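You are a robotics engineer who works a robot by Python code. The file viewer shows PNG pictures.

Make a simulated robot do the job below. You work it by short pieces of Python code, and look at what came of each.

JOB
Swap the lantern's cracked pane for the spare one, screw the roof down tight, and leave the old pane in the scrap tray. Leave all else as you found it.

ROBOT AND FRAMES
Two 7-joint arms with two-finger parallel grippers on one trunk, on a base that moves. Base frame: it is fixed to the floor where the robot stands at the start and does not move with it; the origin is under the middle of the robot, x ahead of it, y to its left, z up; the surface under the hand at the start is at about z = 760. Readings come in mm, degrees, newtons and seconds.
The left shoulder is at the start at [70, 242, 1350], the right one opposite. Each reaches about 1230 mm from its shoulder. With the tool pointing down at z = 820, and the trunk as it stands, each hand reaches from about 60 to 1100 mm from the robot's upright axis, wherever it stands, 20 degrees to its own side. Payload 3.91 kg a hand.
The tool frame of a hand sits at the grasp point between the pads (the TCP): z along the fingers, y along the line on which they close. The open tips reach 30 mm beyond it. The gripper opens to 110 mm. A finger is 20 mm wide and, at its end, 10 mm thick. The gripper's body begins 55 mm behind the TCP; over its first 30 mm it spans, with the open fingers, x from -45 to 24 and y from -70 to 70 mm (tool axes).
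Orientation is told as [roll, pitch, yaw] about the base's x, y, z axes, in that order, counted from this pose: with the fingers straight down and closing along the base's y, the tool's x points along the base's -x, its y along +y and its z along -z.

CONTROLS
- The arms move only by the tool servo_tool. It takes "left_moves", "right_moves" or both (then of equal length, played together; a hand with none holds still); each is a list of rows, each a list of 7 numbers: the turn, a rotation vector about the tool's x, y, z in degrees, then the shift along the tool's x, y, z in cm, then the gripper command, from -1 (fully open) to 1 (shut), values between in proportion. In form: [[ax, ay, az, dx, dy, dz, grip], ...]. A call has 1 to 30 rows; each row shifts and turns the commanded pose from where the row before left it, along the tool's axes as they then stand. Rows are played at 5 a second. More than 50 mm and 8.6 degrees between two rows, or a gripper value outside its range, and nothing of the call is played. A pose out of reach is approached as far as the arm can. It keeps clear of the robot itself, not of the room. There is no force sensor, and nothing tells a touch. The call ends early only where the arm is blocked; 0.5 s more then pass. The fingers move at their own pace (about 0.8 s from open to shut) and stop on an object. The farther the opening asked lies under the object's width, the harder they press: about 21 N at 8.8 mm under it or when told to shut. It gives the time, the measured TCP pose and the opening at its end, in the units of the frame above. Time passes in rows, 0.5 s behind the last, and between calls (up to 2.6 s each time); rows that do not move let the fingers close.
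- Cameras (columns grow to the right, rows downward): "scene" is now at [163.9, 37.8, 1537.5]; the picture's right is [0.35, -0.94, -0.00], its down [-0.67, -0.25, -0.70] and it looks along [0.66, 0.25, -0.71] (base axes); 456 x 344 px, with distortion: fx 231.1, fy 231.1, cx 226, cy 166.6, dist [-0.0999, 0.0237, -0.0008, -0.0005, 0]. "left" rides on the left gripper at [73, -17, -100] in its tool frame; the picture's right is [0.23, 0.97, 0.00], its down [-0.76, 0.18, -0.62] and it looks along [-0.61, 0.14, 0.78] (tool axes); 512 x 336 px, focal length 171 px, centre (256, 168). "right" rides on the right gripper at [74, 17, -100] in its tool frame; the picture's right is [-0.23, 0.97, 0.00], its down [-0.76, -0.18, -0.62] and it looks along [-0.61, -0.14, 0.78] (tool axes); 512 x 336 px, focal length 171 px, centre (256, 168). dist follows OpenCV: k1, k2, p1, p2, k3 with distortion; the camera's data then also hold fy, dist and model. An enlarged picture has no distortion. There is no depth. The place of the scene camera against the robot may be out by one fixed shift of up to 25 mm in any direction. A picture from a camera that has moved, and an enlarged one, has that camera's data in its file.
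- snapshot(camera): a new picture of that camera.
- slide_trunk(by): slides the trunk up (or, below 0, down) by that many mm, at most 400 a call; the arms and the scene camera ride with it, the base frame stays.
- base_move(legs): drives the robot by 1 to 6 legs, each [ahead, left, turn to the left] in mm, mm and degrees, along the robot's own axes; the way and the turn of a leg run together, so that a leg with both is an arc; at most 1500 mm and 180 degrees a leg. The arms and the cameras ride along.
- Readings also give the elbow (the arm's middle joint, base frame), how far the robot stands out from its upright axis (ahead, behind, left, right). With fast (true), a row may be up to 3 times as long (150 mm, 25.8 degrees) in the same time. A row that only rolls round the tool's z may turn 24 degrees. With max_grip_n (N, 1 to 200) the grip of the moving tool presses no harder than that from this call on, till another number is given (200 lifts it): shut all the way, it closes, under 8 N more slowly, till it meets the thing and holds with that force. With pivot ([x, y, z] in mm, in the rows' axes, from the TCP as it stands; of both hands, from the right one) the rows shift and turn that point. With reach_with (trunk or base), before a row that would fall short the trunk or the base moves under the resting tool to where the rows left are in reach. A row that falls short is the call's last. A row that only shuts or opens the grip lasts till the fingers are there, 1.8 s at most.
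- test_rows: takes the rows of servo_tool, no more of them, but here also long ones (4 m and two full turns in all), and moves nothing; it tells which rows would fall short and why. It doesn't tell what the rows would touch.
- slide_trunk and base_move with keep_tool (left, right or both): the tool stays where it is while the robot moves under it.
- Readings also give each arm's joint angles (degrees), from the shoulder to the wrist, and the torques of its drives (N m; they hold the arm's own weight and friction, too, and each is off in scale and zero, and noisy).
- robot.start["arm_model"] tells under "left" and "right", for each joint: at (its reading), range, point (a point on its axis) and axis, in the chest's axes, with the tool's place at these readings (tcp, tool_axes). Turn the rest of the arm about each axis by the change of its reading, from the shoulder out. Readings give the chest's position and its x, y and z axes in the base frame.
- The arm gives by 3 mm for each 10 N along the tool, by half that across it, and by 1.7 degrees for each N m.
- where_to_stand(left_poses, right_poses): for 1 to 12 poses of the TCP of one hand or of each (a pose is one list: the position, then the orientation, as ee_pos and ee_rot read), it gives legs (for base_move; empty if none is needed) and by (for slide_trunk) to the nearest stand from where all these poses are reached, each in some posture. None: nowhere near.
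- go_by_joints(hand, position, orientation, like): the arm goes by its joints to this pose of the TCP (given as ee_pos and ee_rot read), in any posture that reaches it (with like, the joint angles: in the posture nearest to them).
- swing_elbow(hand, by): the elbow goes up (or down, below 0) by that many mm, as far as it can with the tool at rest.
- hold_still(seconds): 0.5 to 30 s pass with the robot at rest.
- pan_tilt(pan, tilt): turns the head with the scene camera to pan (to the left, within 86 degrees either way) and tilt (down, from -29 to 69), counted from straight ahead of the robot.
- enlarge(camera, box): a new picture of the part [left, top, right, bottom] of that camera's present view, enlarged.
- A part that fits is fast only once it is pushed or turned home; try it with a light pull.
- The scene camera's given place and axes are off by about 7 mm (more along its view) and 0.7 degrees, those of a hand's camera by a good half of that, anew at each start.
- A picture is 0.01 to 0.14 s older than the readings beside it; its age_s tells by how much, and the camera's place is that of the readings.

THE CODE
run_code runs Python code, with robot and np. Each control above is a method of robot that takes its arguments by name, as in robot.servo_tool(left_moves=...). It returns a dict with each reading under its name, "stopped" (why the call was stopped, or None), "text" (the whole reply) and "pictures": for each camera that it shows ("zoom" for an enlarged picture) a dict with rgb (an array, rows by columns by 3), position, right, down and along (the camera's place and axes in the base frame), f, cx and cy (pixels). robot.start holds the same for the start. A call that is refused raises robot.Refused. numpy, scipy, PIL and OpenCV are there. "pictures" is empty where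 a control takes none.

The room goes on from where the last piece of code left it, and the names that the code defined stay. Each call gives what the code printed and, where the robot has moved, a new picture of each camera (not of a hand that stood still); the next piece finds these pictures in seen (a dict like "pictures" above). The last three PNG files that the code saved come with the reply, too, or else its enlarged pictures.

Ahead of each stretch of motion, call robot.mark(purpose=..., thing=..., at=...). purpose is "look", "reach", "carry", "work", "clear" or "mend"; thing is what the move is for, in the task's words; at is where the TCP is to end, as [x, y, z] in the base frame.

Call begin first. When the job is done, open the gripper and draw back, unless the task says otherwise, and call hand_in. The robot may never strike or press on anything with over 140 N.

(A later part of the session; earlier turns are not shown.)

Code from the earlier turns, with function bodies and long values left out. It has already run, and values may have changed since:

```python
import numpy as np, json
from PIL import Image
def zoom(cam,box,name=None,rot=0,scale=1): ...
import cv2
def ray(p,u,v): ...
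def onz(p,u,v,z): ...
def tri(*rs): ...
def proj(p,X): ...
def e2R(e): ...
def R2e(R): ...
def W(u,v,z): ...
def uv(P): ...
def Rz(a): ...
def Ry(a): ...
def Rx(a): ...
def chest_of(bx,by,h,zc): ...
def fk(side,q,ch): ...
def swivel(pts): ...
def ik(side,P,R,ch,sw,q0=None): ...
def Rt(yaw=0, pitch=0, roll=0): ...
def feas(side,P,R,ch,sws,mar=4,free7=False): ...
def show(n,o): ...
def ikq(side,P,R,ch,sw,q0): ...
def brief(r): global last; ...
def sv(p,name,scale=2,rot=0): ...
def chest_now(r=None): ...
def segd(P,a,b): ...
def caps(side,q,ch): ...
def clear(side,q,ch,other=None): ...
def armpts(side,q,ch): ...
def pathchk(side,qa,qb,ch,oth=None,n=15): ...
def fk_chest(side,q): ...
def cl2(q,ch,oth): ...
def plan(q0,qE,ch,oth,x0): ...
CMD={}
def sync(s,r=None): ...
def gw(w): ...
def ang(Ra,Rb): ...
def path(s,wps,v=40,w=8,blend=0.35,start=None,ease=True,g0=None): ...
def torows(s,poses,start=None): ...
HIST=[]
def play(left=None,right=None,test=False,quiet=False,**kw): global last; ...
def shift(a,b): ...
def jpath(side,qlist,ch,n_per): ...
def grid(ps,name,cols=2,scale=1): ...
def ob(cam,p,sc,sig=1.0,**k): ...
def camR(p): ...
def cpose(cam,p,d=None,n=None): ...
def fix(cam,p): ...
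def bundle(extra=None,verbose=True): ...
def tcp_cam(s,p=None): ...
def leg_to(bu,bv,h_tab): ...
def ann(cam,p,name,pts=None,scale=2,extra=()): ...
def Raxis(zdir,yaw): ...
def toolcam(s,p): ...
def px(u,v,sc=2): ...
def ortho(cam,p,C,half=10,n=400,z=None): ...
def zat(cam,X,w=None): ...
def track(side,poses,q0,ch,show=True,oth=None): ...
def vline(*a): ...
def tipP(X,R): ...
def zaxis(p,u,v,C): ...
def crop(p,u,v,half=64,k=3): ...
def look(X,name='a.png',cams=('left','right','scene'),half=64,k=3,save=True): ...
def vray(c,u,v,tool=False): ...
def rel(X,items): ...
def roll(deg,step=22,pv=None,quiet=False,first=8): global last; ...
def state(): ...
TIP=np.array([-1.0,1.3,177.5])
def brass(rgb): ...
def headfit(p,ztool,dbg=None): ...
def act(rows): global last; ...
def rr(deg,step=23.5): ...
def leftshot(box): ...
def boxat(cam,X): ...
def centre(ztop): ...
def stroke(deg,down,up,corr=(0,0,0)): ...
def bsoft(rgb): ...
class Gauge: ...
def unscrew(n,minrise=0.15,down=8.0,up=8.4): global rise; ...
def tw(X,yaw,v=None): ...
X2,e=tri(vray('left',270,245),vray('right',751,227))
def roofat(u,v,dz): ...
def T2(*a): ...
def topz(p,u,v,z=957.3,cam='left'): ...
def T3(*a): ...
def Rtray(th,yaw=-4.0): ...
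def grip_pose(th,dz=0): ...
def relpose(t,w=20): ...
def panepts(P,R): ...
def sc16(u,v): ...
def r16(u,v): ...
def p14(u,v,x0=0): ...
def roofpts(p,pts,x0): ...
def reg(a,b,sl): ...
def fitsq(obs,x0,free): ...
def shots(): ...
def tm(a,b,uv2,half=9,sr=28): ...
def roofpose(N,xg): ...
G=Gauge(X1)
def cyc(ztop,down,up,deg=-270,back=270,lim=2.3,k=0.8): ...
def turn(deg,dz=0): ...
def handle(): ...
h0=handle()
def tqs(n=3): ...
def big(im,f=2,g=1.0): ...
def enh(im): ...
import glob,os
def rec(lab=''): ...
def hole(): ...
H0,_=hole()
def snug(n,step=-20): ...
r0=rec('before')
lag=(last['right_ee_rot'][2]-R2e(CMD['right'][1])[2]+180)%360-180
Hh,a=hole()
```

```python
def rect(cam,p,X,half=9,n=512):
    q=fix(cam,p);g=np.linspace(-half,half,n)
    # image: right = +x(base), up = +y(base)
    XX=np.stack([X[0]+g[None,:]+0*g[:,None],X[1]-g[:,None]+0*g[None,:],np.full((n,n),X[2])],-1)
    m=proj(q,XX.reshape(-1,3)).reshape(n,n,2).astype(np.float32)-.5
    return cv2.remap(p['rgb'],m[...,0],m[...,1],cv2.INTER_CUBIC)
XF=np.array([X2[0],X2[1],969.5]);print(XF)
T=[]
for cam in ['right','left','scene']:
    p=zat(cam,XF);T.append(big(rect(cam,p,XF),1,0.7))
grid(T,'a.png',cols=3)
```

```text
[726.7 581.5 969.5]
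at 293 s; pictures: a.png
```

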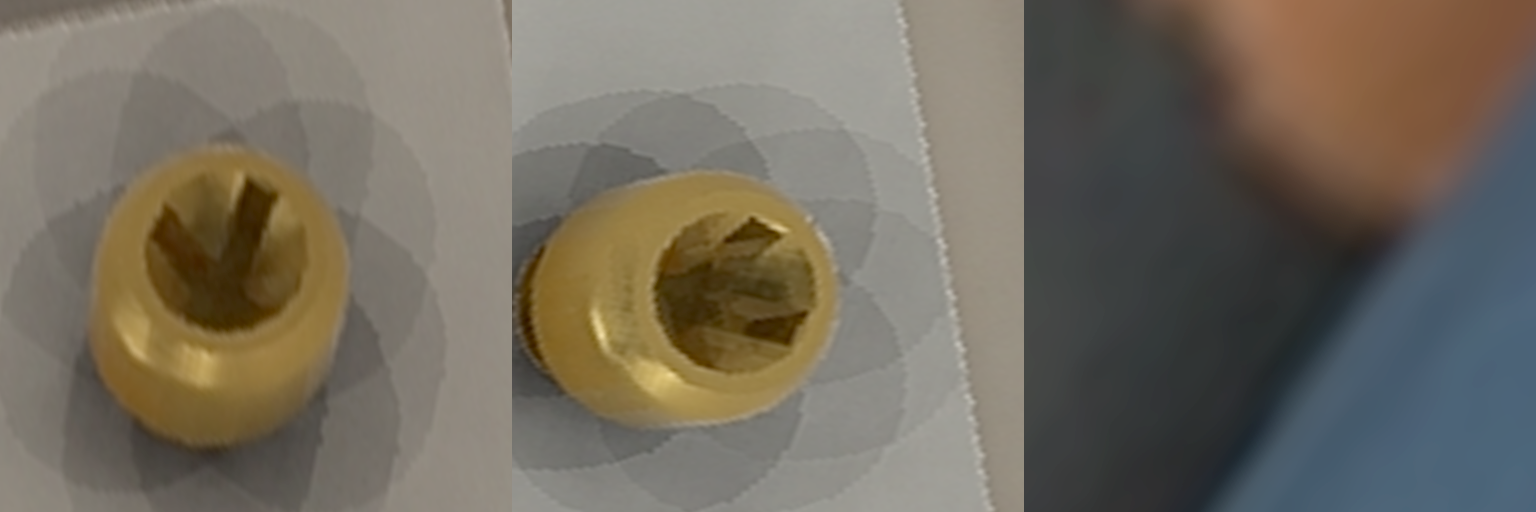

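```python
for cm,h in HIST:
    if 110<h.get('time',0)<124: print(h['time'],cm['left'][0],R2e(cm['left'][1]),'R',cm['right'][0]+cm['right'][1]@TIP,R2e(cm['right'][1]),h['right_joint angles'],h['right_ee_pos'])
print(CMD['left'][0],R2e(CMD['left'][1]))
X0=CMD['right'][0]+CMD['right'][1]@TIP;print(X0)
X2n=np.array([725.6,581.0,969.5]);offR=np.array([0,2.5,0])
wp=[tw(X0+[0,0,6],-172,10),tw(X0+[0,0,28],-171,22),tw(W(725,305,1050),-125),tw(W(778,345,1068),-70),tw(W(818,405,1045),-10),tw(X2n-offR+[0,0,30],50),tw(X2n-offR+[0,0,8],61,14)]
pr=path('right',wp,v=40,w=8)
print(len(pr))
```

```text
110.2 [ 660.8  509.6 1027.2] [  0.  70. 146.] R [618.9 424.9 965.1] [ 0.  0. 81.] [79.6, 33.8, -91.2, 101.0, -100.4, 84.8, -133.0] [618.1, 426.0, 1144.6]
110.8 [ 660.8  509.6 1027.2] [  0.  70. 146.] R [618.9 424.9 973.5] [ 0.  0. 81.] [80.0, 33.9, -90.9, 101.1, -100.0, 85.2, -133.0] [617.9, 426.3, 1150.5]
114.5 [ 660.8  509.6 1027.2] [  0.  70. 146.] R [ 699.6  491.7 1066. ] [  0.   0. -44.] [83.3, 31.9, -84.0, 89.0, -96.3, 92.2, -19.4] [697.8, 494.1, 1241.5]
117.9 [ 660.8  509.6 1027.2] [  0.  70. 146.] R [724.8 577.7 975.8] [   0.    0. -169.] [76.6, 22.8, -80.6, 70.0, -103.3, 89.2, 95.1] [725.4, 582.0, 1152.4]
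119.2 [ 660.8  509.6 1027.2] [  0.  70. 146.] R [725.8 579.5 965.4] [   0.    0. -169.] [76.2, 22.6, -80.7, 69.4, -103.6, 88.6, 95.2] [725.2, 582.5, 1143.1]
122.7 [ 660.8  509.6 1027.2] [  0.  70. 146.] R [726.1 580.1 963. ] [ 0.  0. 63.] [81.5, 23.0, -90.5, 69.9, -96.8, 83.5, -135.7] [723.8, 581.3, 1141.7]
123.5 [ 660.8  509.6 1027.2] [  0.  70. 146.] R [726.1 580.1 971.7] [ 0.  0. 63.] [81.9, 23.2, -90.2, 70.0, -96.3, 84.1, -135.7] [725.5, 580.6, 1149.6]
[ 662.6  512.  1025.5] [  0.   70.  145.9]
[618.4 423.8 959.8]
34
at 293 s; pictures: none, as the robot has not moved
```

```python
wp=[tw(X0+[0,0,0.5],-173,10),tw(X0+[0,0,9],-172,6),tw(X0+[0,0,30],-165,20),tw(W(725,305,1050),-120),tw(W(778,345,1068),-70),tw(W(818,405,1045),-15),tw(X2n-offR+[0,0,32],45),tw(X2n-offR+[0,0,8],60,14)]
pr=path('right',wp,v=40,w=8.3)
play(right=pr,test=True)
robot.mark(purpose='reach',thing='far roof screw',at=[float(x) for x in pr[-1][0]])
play(right=pr)
Hh,a=hole();print('hole',Hh-H0)
ims=look(X2n,save=False,half=48,k=4);state()
print(centre(969.5))
grid([a]+ims[:2],'a.png',cols=3)
```

```text
TEST 33 every row is in reach
t 300.9 stopped None
left [658.7, 512.5, 1025.9] [0.1, 70.5, 145.9] w 30.9 uv [ 744.4  377.4 1025.9] q [45.0, 20.7, -54.2, 71.8, -67.0, 58.1, -78.3] elbow uv [ 127.  374. 1130.]
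right [723.6, 579.2, 1157.3] [-0.1, -0.2, 59.9] w 32.2 uv [ 820.8  430.5 1157.3] q [79.7, 23.3, -85.6, 70.8, -99.7, 86.6, -132.6] elbow uv [ 829.  -81. 1391.]
base [175.6, -203.8, 59.9] chest [184.1, -190.6, 1477.1] [1011.0, 270.0, 506.0, 510.0]
right meas-cmd [-2.6  2.2  2.3] [ 0.1 -0.2 -0.1]
hole [-15.8  16.5]
tcp [ 724.9  580.6 1157.1] tip [724.8 582.9 979.6] cam-cmd [-1.4  3.6  2.1] yaw [-0.  -0.3 59.7]
(array([0.5, 0.1, 0. ]), np.float64(0.05194083172050877), array([ 724.9,  580.6, 1157.1]))
at 301 s; pictures: scene, right, a.png
```

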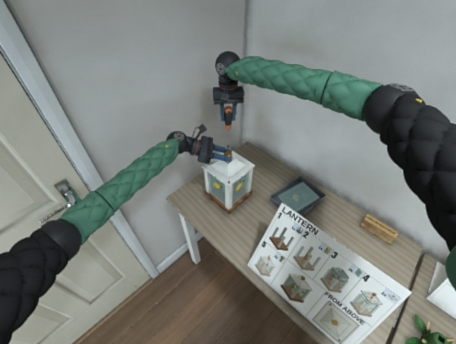

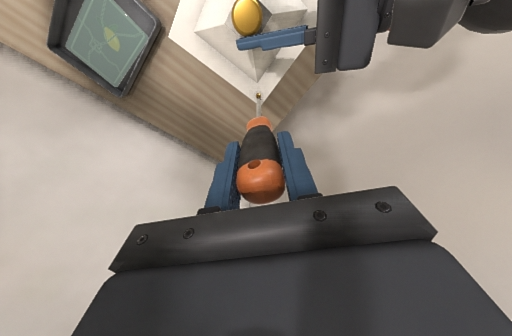

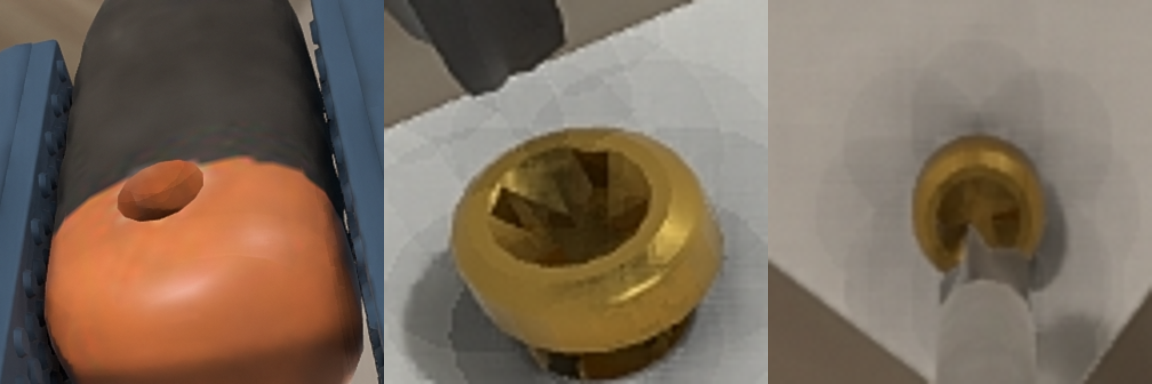

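```python
p=zat('right',CMD['right'][0]+CMD['right'][1]@TIP)
old=np.array(Image.open('pics/672_zoom.png').convert('RGB'))
grid([big(old[130:336,180:330],4),big(p['rgb'][130:336,180:330],4)],'a.png',cols=2)
m=robot.start['arm_model']['right'];print(m if not isinstance(m,dict) else {k:(v if k!='joints' else v[-1]) for k,v in m.items()})
```

```text
{'at': [64.75, 15.96, -66.16, 111.2, -108.87, 112.85, -93.86], 'range': [[-66.0, 170.0], [-23.0, 147.0], [-147.0, 147.0], [2.0, 144.0], [-164.0, 164.0], [-115.0, 115.0], [-172.0, 172.0]], 'point': [[56.1, -157.1, 1.2], [56.1, -243.7, 1.1], [197.9, -288.3, -64.0], [543.4, -359.6, -206.2], [587.7, -210.5, -154.2], [606.1, 101.5, -21.6], [607.2, 101.5, -76.6]], 'axis': [[0.0, -1.0, -0.0009], [-0.4173, 0.0008, -0.9088], [0.8737, -0.2746, -0.4015], [0.2807, -0.3894, 0.8773], [0.0544, 0.919, 0.3905], [-0.9975, 0.0674, -0.0196], [0.0197, 0.0011, -0.9998]], 'slides': [False, False, False, False, False, False, False], 'tcp': [609.9, 101.7, -211.6], 'tool_axes': [[-0.9998, 0.0001, -0.0197], [0.0001, 1.0, 0.0011], [0.0197, 0.0011, -0.9998]]}
at 301 s; pictures: a.png
```

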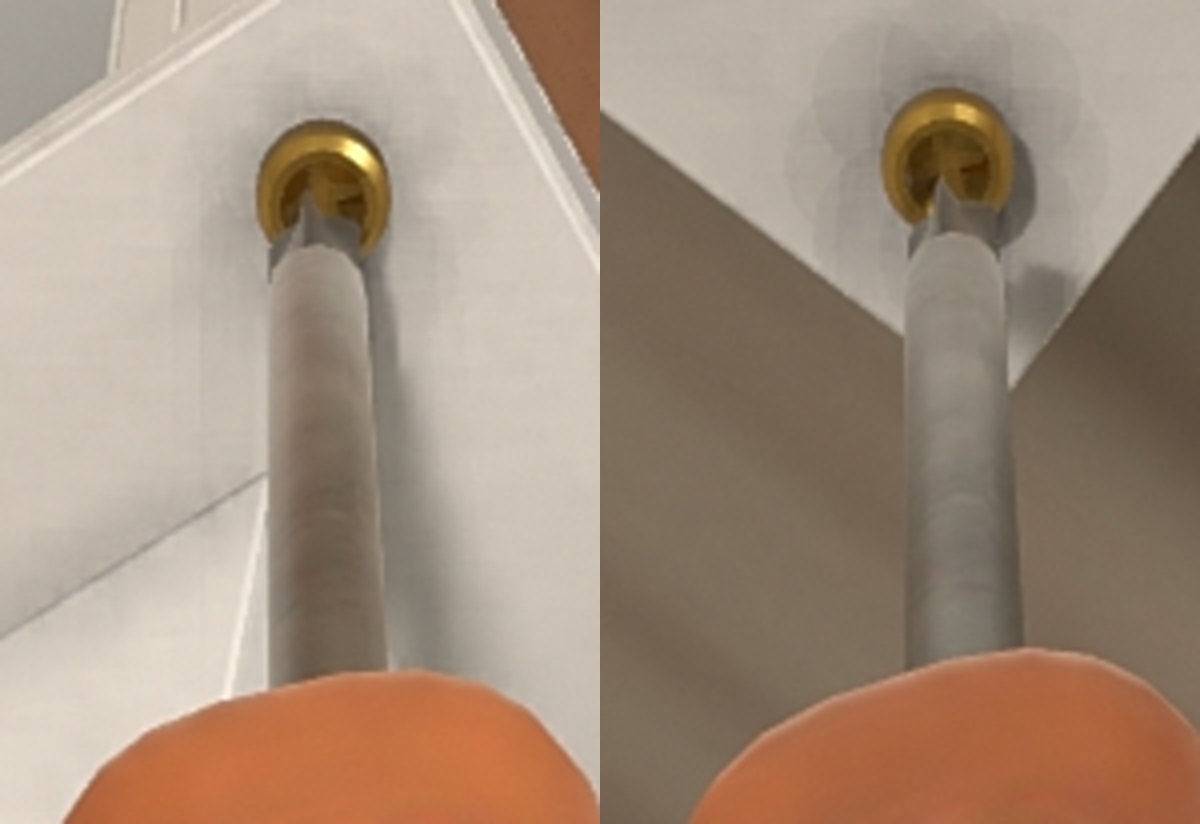

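```python
info=Image.open('pics/672_zoom.png').info;print(info)
print({k:p[k] for k in p if k!='rgb'})
```

```text
{}
{'position': array([ 672.8,  525.3, 1256.7]), 'right': array([-0.7,  0.7,  0. ]), 'down': array([0.5, 0.6, 0.6]), 'along': array([ 0.4,  0.5, -0.8]), 'f': 1024.2, 'cx': 252.4, 'cy': 601.5, 'age_s': 0.036}
at 301 s; pictures: none, as the robot has not moved
```

```python
fr=sorted(glob.glob('pics/*_right.png'),key=lambda f:int(os.path.basename(f).split('_')[0]));print(fr[-40:])
cand=[f for f in fr if 660<int(os.path.basename(f).split('_')[0])<675]
new=robot.snapshot(camera='right')['pictures']['right']['rgb']
T=[big(np.array(Image.open(f).convert('RGB'))[88:138,238:280],12) for f in cand[-2:]]+[big(new[88:138,238:280],12)]
for t in T:
    cv2.line(t,(246,0),(246,599),(255,0,0),1)
    for y in (180,360): cv2.line(t,(0,y),(503,y),(255,0,0),1)
print(cand);grid(T,'a.png',cols=len(T))
```

```text
['pics/694_right.png', 'pics/695_right.png', 'pics/696_right.png', 'pics/697_right.png', 'pics/698_right.png', 'pics/700_right.png', 'pics/704_right.png', 'pics/709_right.png', 'pics/711_right.png', 'pics/715_right.png', 'pics/720_right.png', 'pics/724_right.png', 'pics/727_right.png', 'pics/732_right.png', 'pics/736_right.png', 'pics/741_right.png', 'pics/744_right.png', 'pics/749_right.png', 'pics/753_right.png', 'pics/758_right.png', 'pics/759_right.png', 'pics/762_right.png', 'pics/765_right.png', 'pics/767_right.png', 'pics/770_right.png', 'pics/773_right.png', 'pics/775_right.png', 'pics/776_right.png', 'pics/779_right.png', 'pics/782_right.png', 'pics/784_right.png', 'pics/785_right.png', 'pics/788_right.png', 'pics/791_right.png', 'pics/793_right.png', 'pics/794_right.png', 'pics/806_right.png', 'pics/810_right.png', 'pics/812_right.png', 'pics/813_right.png']
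['pics/662_right.png', 'pics/666_right.png', 'pics/671_right.png']
at 301 s; pictures: a.png
```

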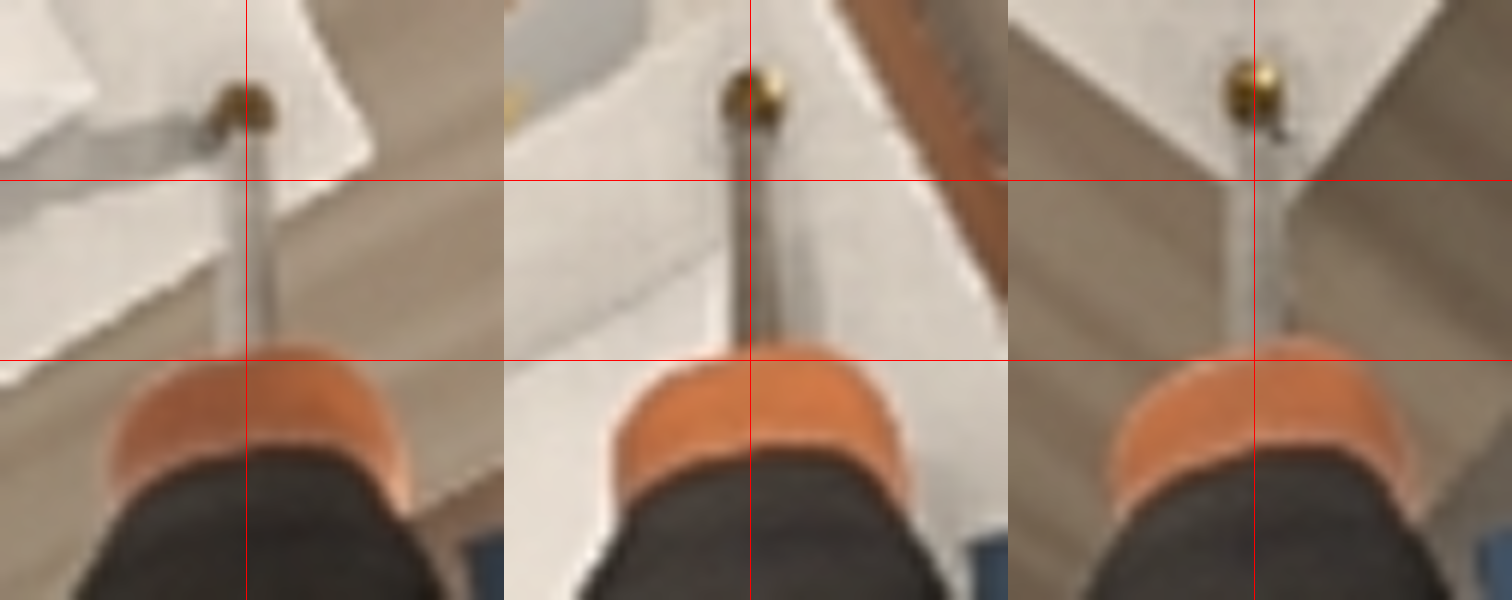

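```python
print([(h['time'],round(R2e(cm['right'][1])[2])) for cm,h in HIST if 119<h.get('time',0)<172])
Gn=G;G=Gauge(X2n);print(G.read())
robot.mark(purpose='work',thing='far roof screw',at=[725.5,580,1143])
act([('roll',-3),('move',[0.5,0.1,-4.0]),('move',[0,0,-3.5])])
c,e,Pm=centre(969.5);print(c,e,Pm,G.read())
ims=look(X2n,save=False,half=48,k=4);state()
grid(ims[:2],'a.png',cols=2)
```

```text
[(119.2, -169), (122.7, 63), (123.5, 63), (126.8, 153), (130.5, 63), (131.4, 63), (134.5, 153), (138.1, 63), (138.8, 63), (142.0, 153), (145.5, 63), (146.3, 63), (149.3, 153), (153.2, 63), (154.0, 63), (157.1, 153), (160.6, 63), (161.4, 63), (165.5, 20), (166.6, 20), (171.1, 20)]
(np.float64(-0.03000000000000025), np.float64(0.0), np.float64(1.3321536772084392))
[0.1 1.  0. ] 0.05292039263250934 [ 725.8  579.9 1148.3] (np.float64(-0.09000000000000019), np.float64(0.5), np.float64(8.018450532719234))
tcp [ 725.8  579.9 1148.3] tip [725.3 581.6 970.8] cam-cmd [-0.9  2.8  0.8] yaw [ 0.  -0.1 56.9]
at 302 s; pictures: scene, right, a.png
```

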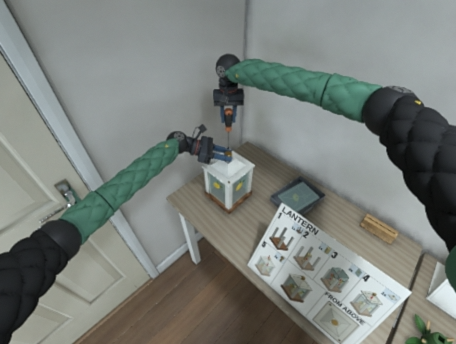

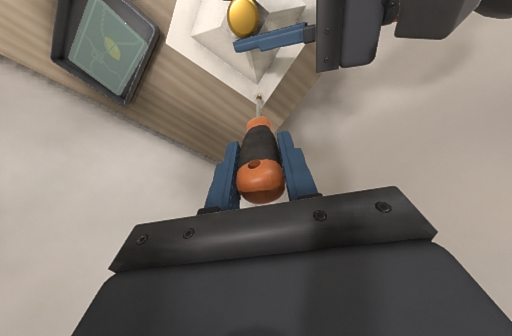

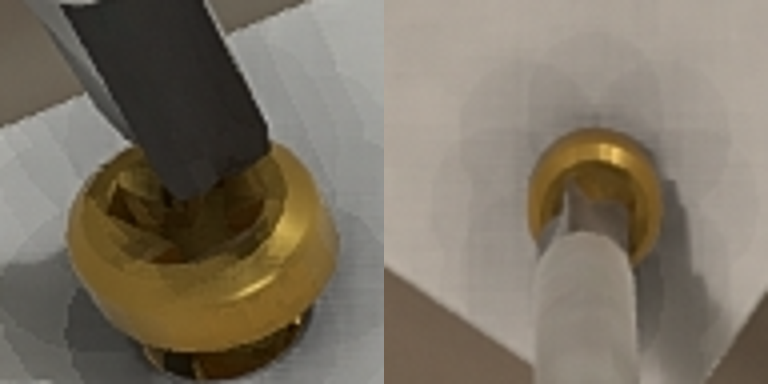

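```python
pics=[]
h=stroke(-270,7.3,9.5,corr=(0.1,0.8,0))
print(CMD['right'][0]+CMD['right'][1]@TIP)
ims=look(X2n,save=False,half=48,k=4);state()
grid([cv2.resize(pics[-1],(384,384))]+ims[:2],'a.png',cols=3)
```

```text
end: tip [726.1 582.3 965.7] rot [  0.1   0.2 146.7] q7 136.5 tq1,7 43.7 0.21 w 32.5 head -0.50 1.0 5
 lifted head -0.37 1.0 4
[726.2 579.4 972.2]
tcp [ 726.   583.3 1148.3] tip [724.8 581.9 970.8] cam-cmd [-1.8  3.3 -1.4] yaw [  0.2   0.2 146.8]
at 306 s; pictures: scene, right, a.png
```

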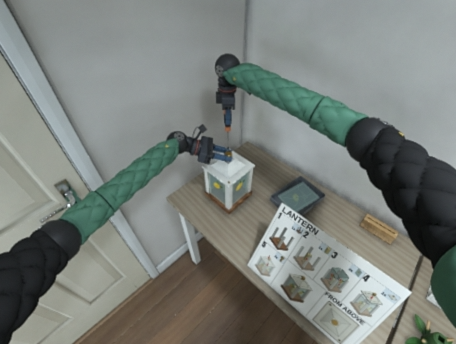

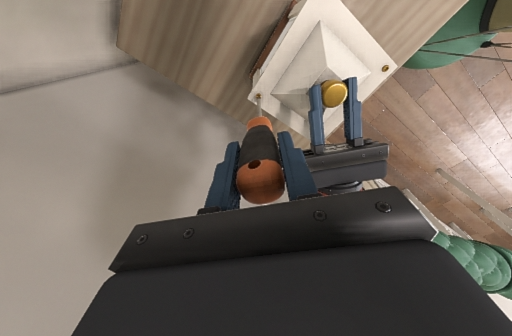

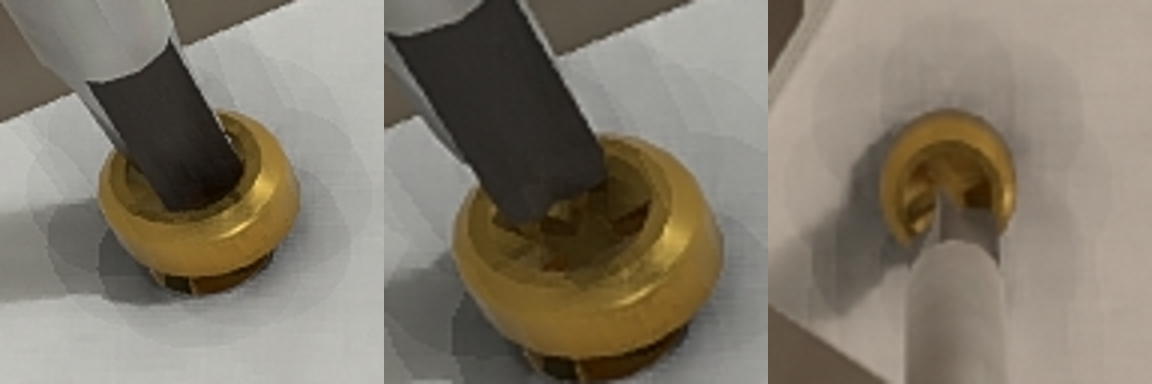

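```python
def crossview(z,cams=('right','left')):
    T=[]
    XF=np.array([725.6,581.0,z])
    for cam in cams:
        p=zat(cam,XF);T.append(big(rect(cam,p,XF,half=6),1,0.6))
    grid(T,'a.png',cols=len(T))
crossview(969.1)
```

```text
at 306 s; pictures: a.png
```

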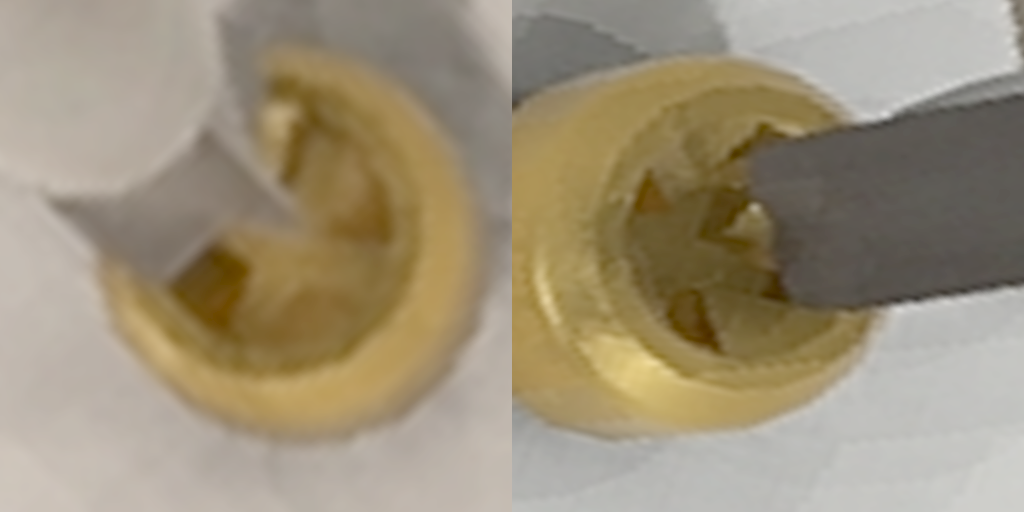

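```python
fs=sorted(glob.glob('pics/*_zoom.png'),key=lambda f:int(os.path.basename(f).split('_')[0]))
print(len(fs),fs[0],fs[-1])
sel=[f for f in fs if int(os.path.basename(f).split('_')[0])<574]
T=[]
for f in sel:
    t=np.array(Image.open(f).convert('RGB').resize((128,84)));cv2.putText(t,os.path.basename(f).split('_')[0],(2,11),0,0.4,(255,0,0),1);T.append(t)
while len(T)%14: T.append(np.zeros_like(T[0]))
grid(T,'a.png',cols=14)
```

```text
375 pics/002_zoom.png pics/845_zoom.png
at 306 s; pictures: a.png
```

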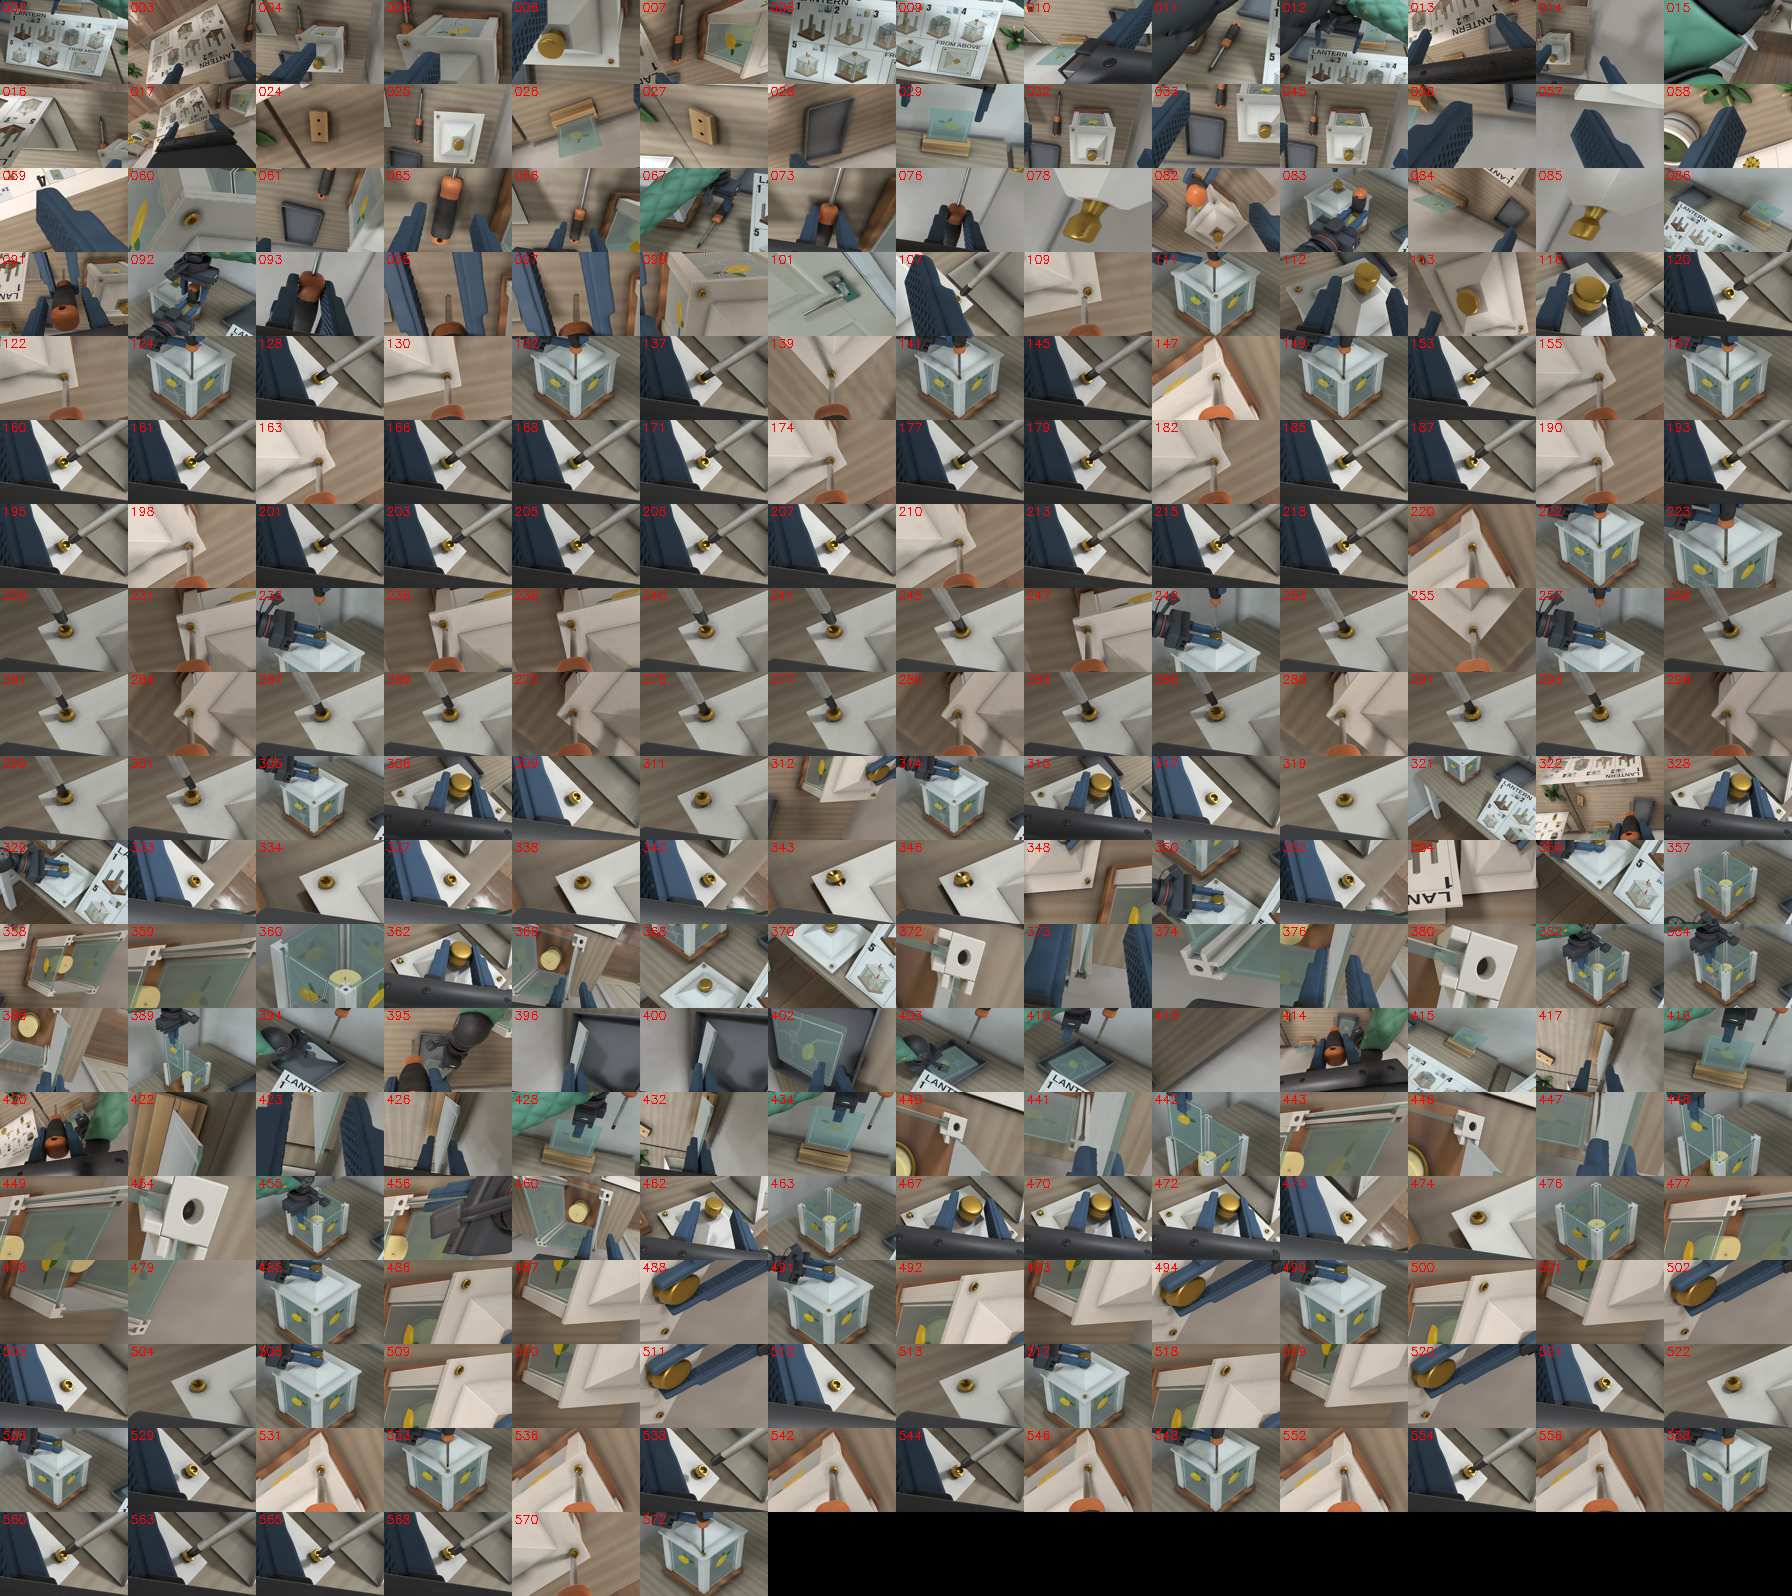

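```python
def headcrop(f,half=40,k=5):
    im=np.array(Image.open(f).convert('RGB')) if isinstance(f,str) else f
    M=brass(im).astype(np.uint8);M[:100]=0;M[230:]=0;M[:,:190]=0;M[:,320:]=0
    ys,xs=np.nonzero(M);cx=int((xs.min()+xs.max())/2);cy=int((ys.min()+ys.max())/2)
    t=big(im[cy-half:cy+half,cx-half:cx+half],k,0.7)
    if isinstance(f,str): cv2.putText(t,os.path.basename(f),(5,22),0,0.7,(255,0,0),2)
    return t
T=[headcrop('pics/%03d_zoom.png'%n) for n in (229,261,269,277,285,293,301,311,319,513,522)]+[headcrop(zat('left',X2n)['rgb'])]
grid(T,'a.png',cols=4)
```

```text
at 306 s; pictures: a.png
```

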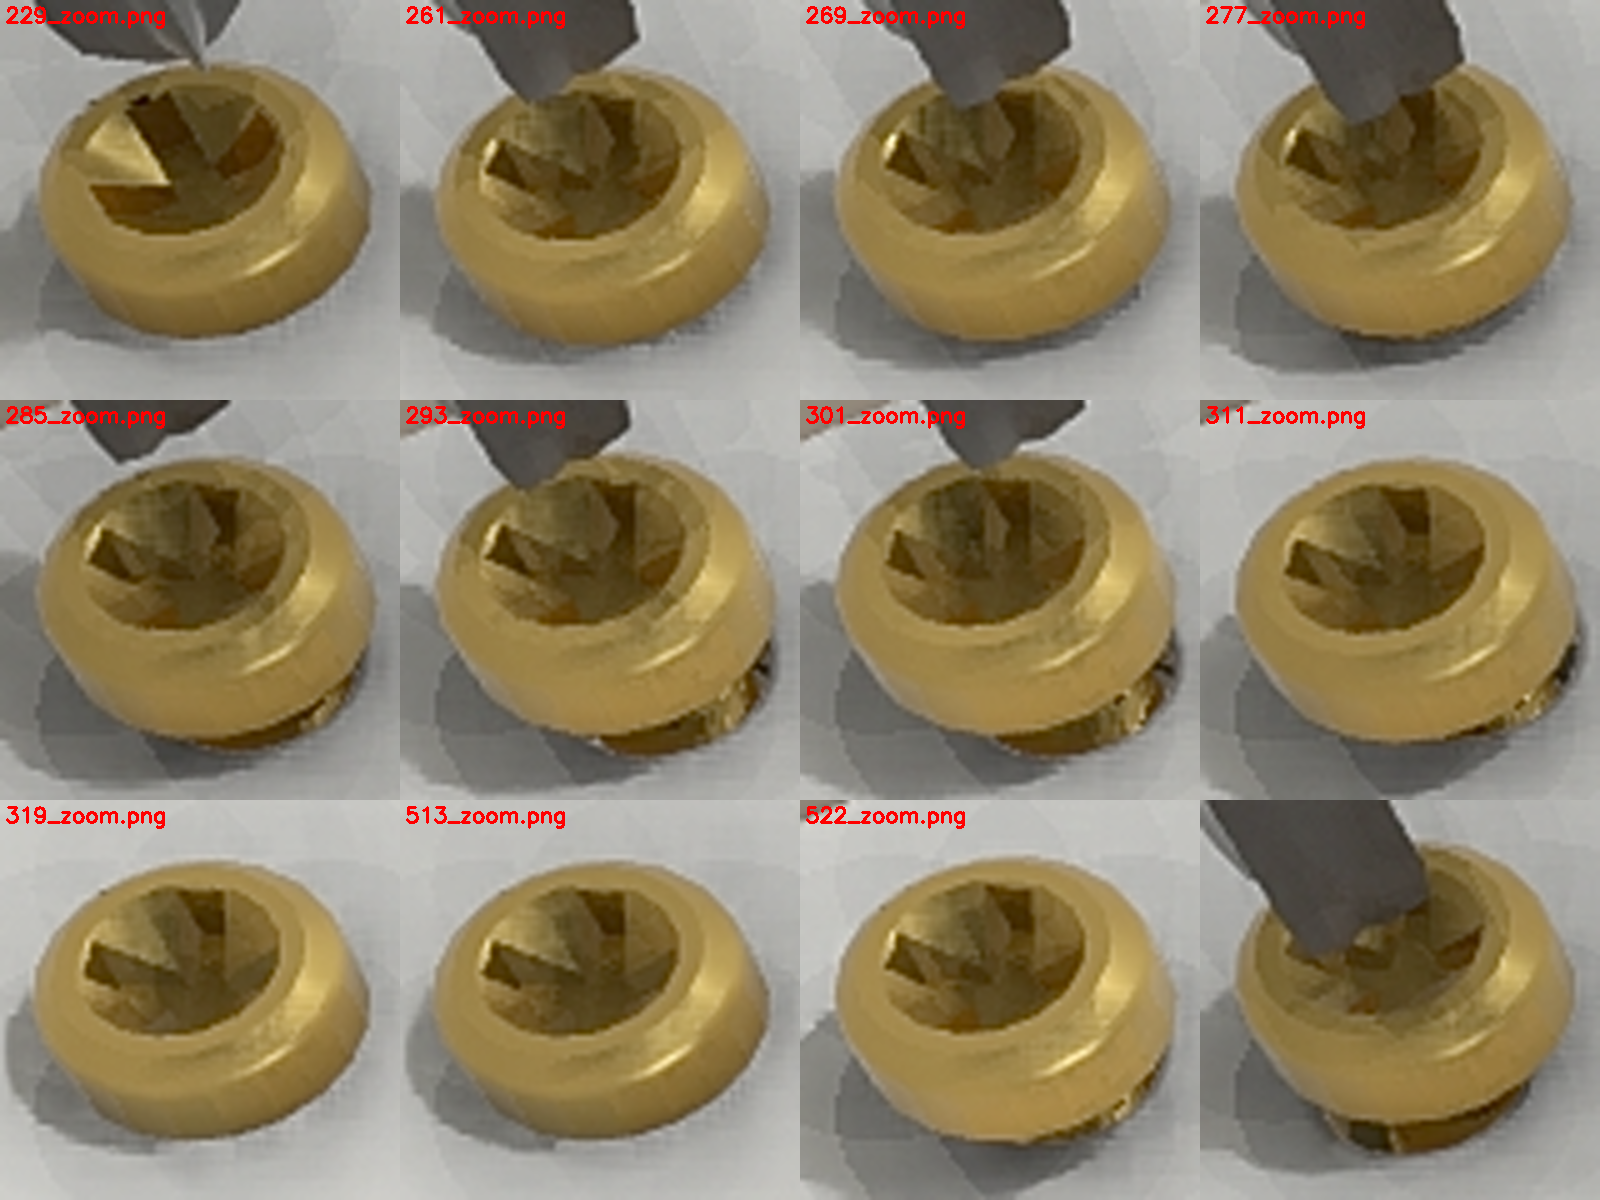

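```python
def cyc(ztop,zcmd,up,deg=-270,back=270,lim=2.3,k=0.8,pre=0):
    act(([('move',[0,0,pre])] if pre else [])+rr(back))
    c,e,Pm=centre(ztop);print('corr',c,e,'tcp',Pm,'head',G.read())
    if np.linalg.norm(c[:2])>lim or e>0.15: print('check');return None
    down=(CMD['right'][0]+CMD['right'][1]@TIP)[2]-zcmd
    h=stroke(deg,down,up,corr=c*k)
    print(CMD['right'][0]+CMD['right'][1]@TIP);return h
h=cyc(969.0,962.1,10.5,pre=1.3)
ims=look(X2n,save=False,half=48,k=4);state()
grid([cv2.resize(pics[-1],(384,384))]+ims[:2],'a.png',cols=3)
```

```text
corr [-0.3  0.4 -0. ] 0.025254373744511505 tcp [ 726.8  581.4 1151. ] head (np.float64(-0.3400000000000002), np.float64(1.25), np.float64(4.641899943216673))
 end: tip [727.3 581.9 966. ] rot [ -0.4   0.2 146.8] q7 136.6 tq1,7 44.74 0.16 w 32.3 head -0.94 0.2 7
 lifted head -1.00 0.2 4
[726.  579.7 972.6]
tcp [ 726.   582.8 1150.2] tip [725.3 582.9 972.7] cam-cmd [-1.6  2.6  0.1] yaw [ -0.3   0.1 146.7]
at 314 s; pictures: scene, a.png
```

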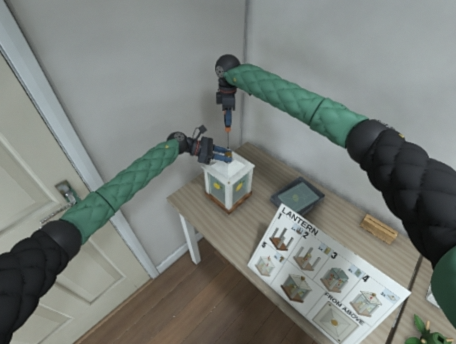

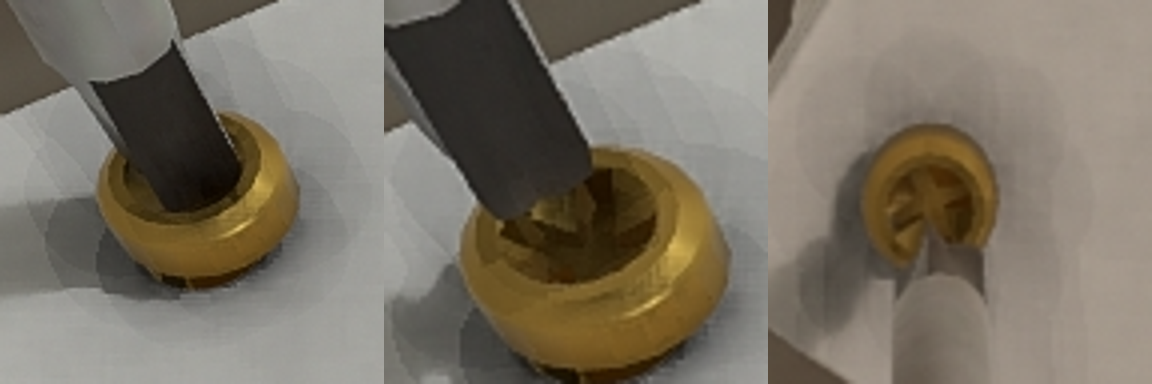

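```python
h=cyc(968.5,961.6,10.3)
if h is not None and h<-1.25: h=cyc(968.0,961.1,10.3)
ims=look(X2n,save=False,half=48,k=4);state()
grid([cv2.resize(pics[-1],(384,384))]+ims[:2],'a.png',cols=3)
```

```text
corr [-0.6  0.1 -0. ] 0.037254398922528645 tcp [ 726.9  581.1 1152. ] head (np.float64(-0.9100000000000004), np.float64(0.25), np.float64(4.494262558129697))
 end: tip [724.  583.  963.5] rot [  0.3   0.1 146.9] q7 136.2 tq1,7 47.59 0.1 w 32.0 head -1.41 0.5 7
 lifted head -1.37 0.8 5
[725.5 579.8 971.9]
corr [-0.3 -0.2 -0. ] 0.043941078412958266 tcp [ 725.8  581.7 1151.5] head (np.float64(-1.3400000000000003), np.float64(1.0), np.float64(4.879097717550568))
 end: tip [725.3 583.3 963.5] rot [  0.    0.5 146.8] q7 136.7 tq1,7 47.29 0.17 w 31.7 head -1.91 0.2 8
 lifted head -1.91 0.2 7
[725.2 579.6 971.4]
tcp [ 725.2  583.5 1149.6] tip [724.6 582.4 972.1] cam-cmd [-1.6  3.4  0.7] yaw [  0.    0.4 146.7]
at 328 s; pictures: scene, a.png
```

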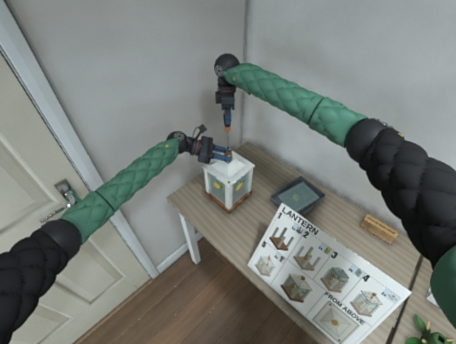

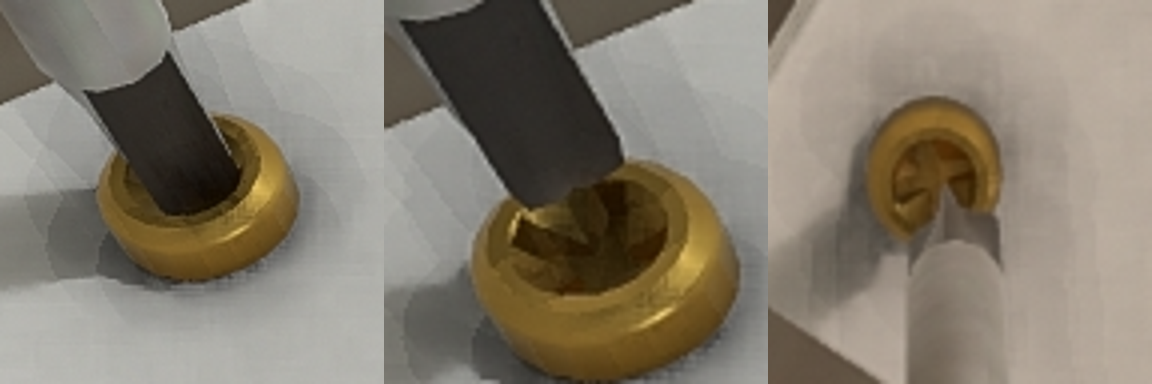

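```python
h=cyc(967.6,960.6,10.3)
if h is not None and h<-2.15:
    H1,h1=hole()
    h=cyc(967.1,959.9,0,deg=-160)
    print(last['right_ee_rot'],R2e(CMD['right'][1]))
Hh,a=hole();print('hole',H1-H0,Hh-H0)
ims=look(X2n,save=False,half=48,k=4);state()
grid([a,cv2.resize(pics[-1],(384,384))]+ims[1:2],'a.png',cols=3)
```

```text
corr [ 0.1 -0.3  0. ] 0.029417197732093243 tcp [ 726.1  584.  1150.7] head (np.float64(-1.9100000000000004), np.float64(0.0), np.float64(7.052041149905403))
 end: tip [725.6 583.5 962.2] rot [  0.2   0.2 147.1] q7 135.9 tq1,7 44.63 0.36 w 31.6 head -2.12 0.5 10
 lifted head -2.06 0.8 9
[725.3 579.3 970.9]
Traceback (most recent call last):
  File "code145", line 7, in <module>
    Hh,a=hole();print('hole',H1-H0,Hh-H0)
                             ^^
NameError: name 'H1' is not defined
at 336 s; pictures: scene, 895_zoom.png, 897_zoom.png, 898_zoom.png
```

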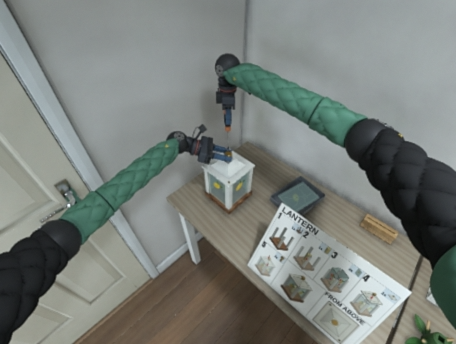

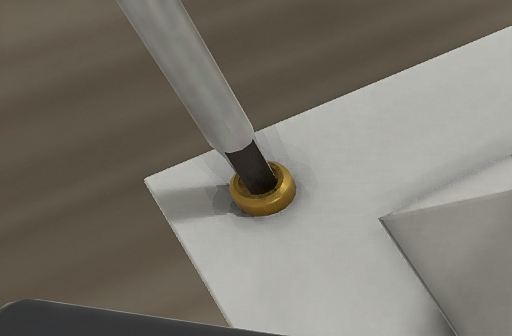

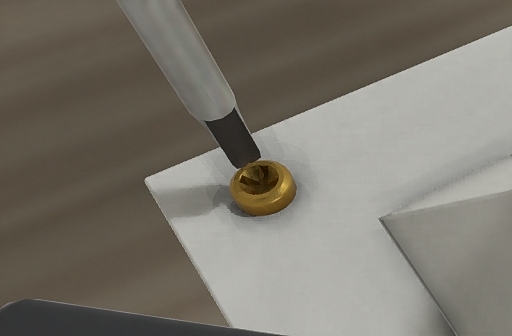

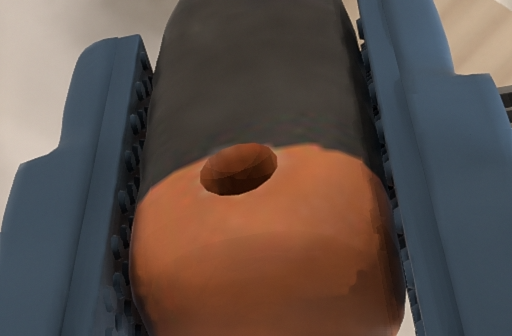

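```python
H1,h1=hole();print('hole',H1-H0)
h=cyc(967.3,960.0,0,deg=-90)
print(last['right_ee_rot'],R2e(CMD['right'][1]))
Hh,a=hole();print('hole',Hh-H0)
ims=look(X2n,save=False,half=48,k=4);state()
grid([a,cv2.resize(pics[-1],(384,384))]+ims[1:2],'a.png',cols=3)
```

```text
hole [-0.2  5.9]
corr [ 0.6 -0.7  0. ] 0.03935255774818245 tcp [ 724.9  581.7 1149.2] head (np.float64(-2.1300000000000003), np.float64(1.25), np.float64(7.707161941908973))
 end: tip [727.9 583.6 962.9] rot [  0.5  -0.7 -33.2] q7 -40.2 tq1,7 46.32 0.12 w 31.6 head -2.19 1.2 11
 lifted head -2.28 1.2 8
[725.8 578.8 960. ]
[0.4, -0.7, -33.1] [  0.   0. -33.]
hole [-3.   7.4]
tcp [ 723.9  582.9 1140.3] tip [727.9 583.6 962.9] cam-cmd [-0.4  4.7  2.8] yaw [  0.5  -0.7 -33.2]
at 341 s; pictures: scene, right, a.png
```

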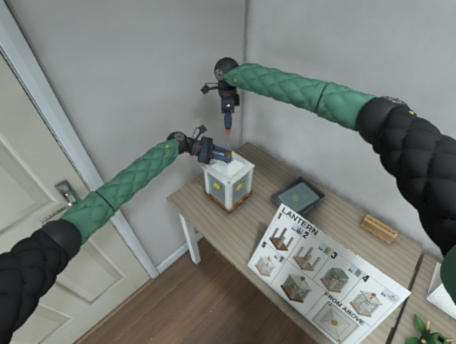

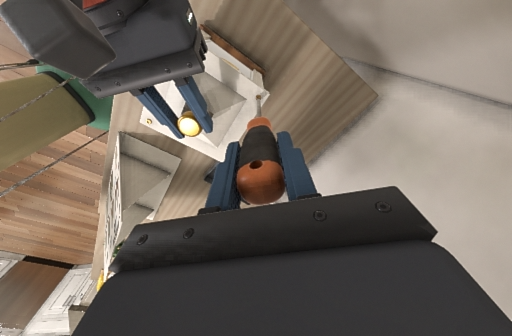

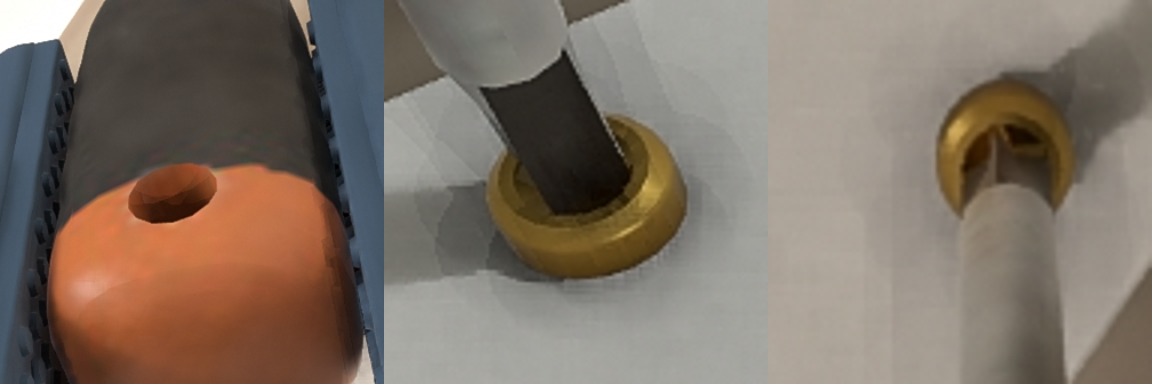

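```python
def step(d,dz=0):
    r0=rec('before')
    t=turn(d,dz);lag=(last['right_ee_rot'][2]-R2e(CMD['right'][1])[2]+180)%360-180
    Hh,a=hole();print('   lag %.1f'%lag,'hole',Hh-H0)
    grid([a,cv2.resize(pics[-1],(384,384)),r0,rec('now')],'a.png',cols=4)
step(-80)
```

```text
turn -80: tip [726.8 581.  962.2] rot [   0.6    0.  -112.6] cmd yaw -113.0 q7 38.0 tq [46.52, -0.68, 13.89, 1.46, -0.03, -0.44, 0.76] w 31.6 head -2.25 1.5 10
   lag 0.5 hole [-0.5  6. ]
at 343 s; pictures: scene, right, a.png
```

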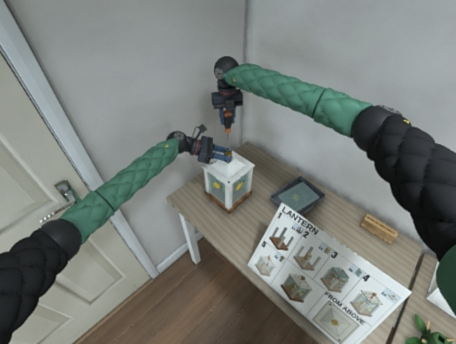

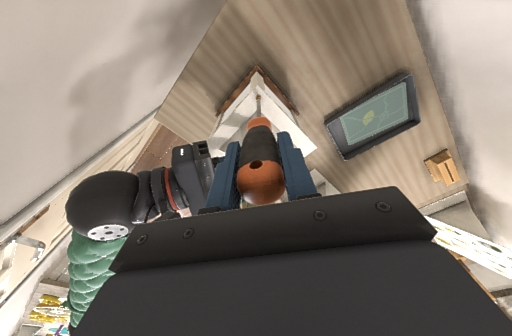

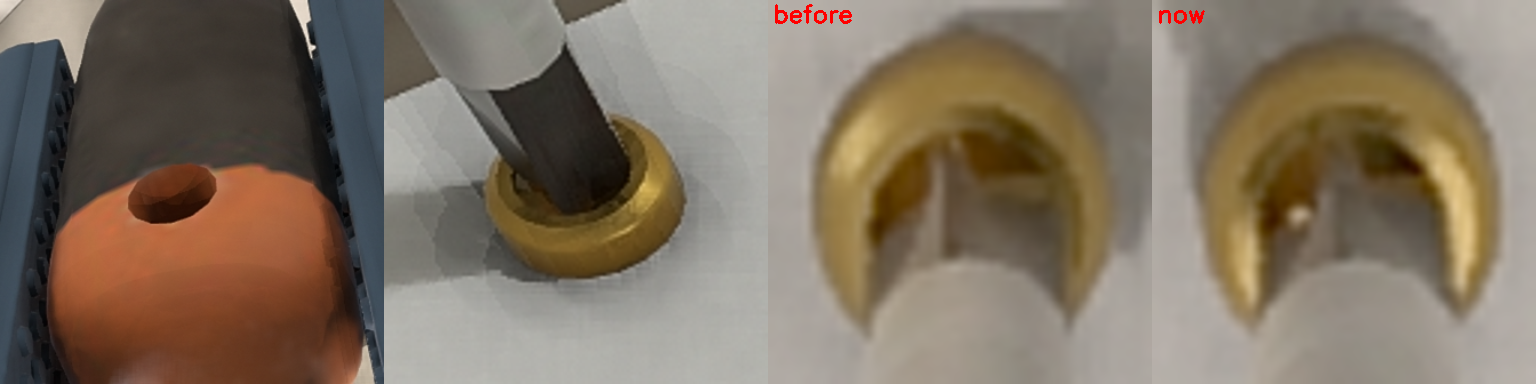

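```python
step(-50)
```

```text
turn -50: tip [725.7 582.2 963.1] rot [   0.5    0.4 -162.7] cmd yaw -163.0 q7 87.2 tq [44.62, 1.82, 11.74, 2.91, -0.01, -0.86, 0.6] w 32.3 head -2.28 1.8 11
   lag 0.5 hole [-11.9   4. ]
at 344 s; pictures: scene, right, a.png
```

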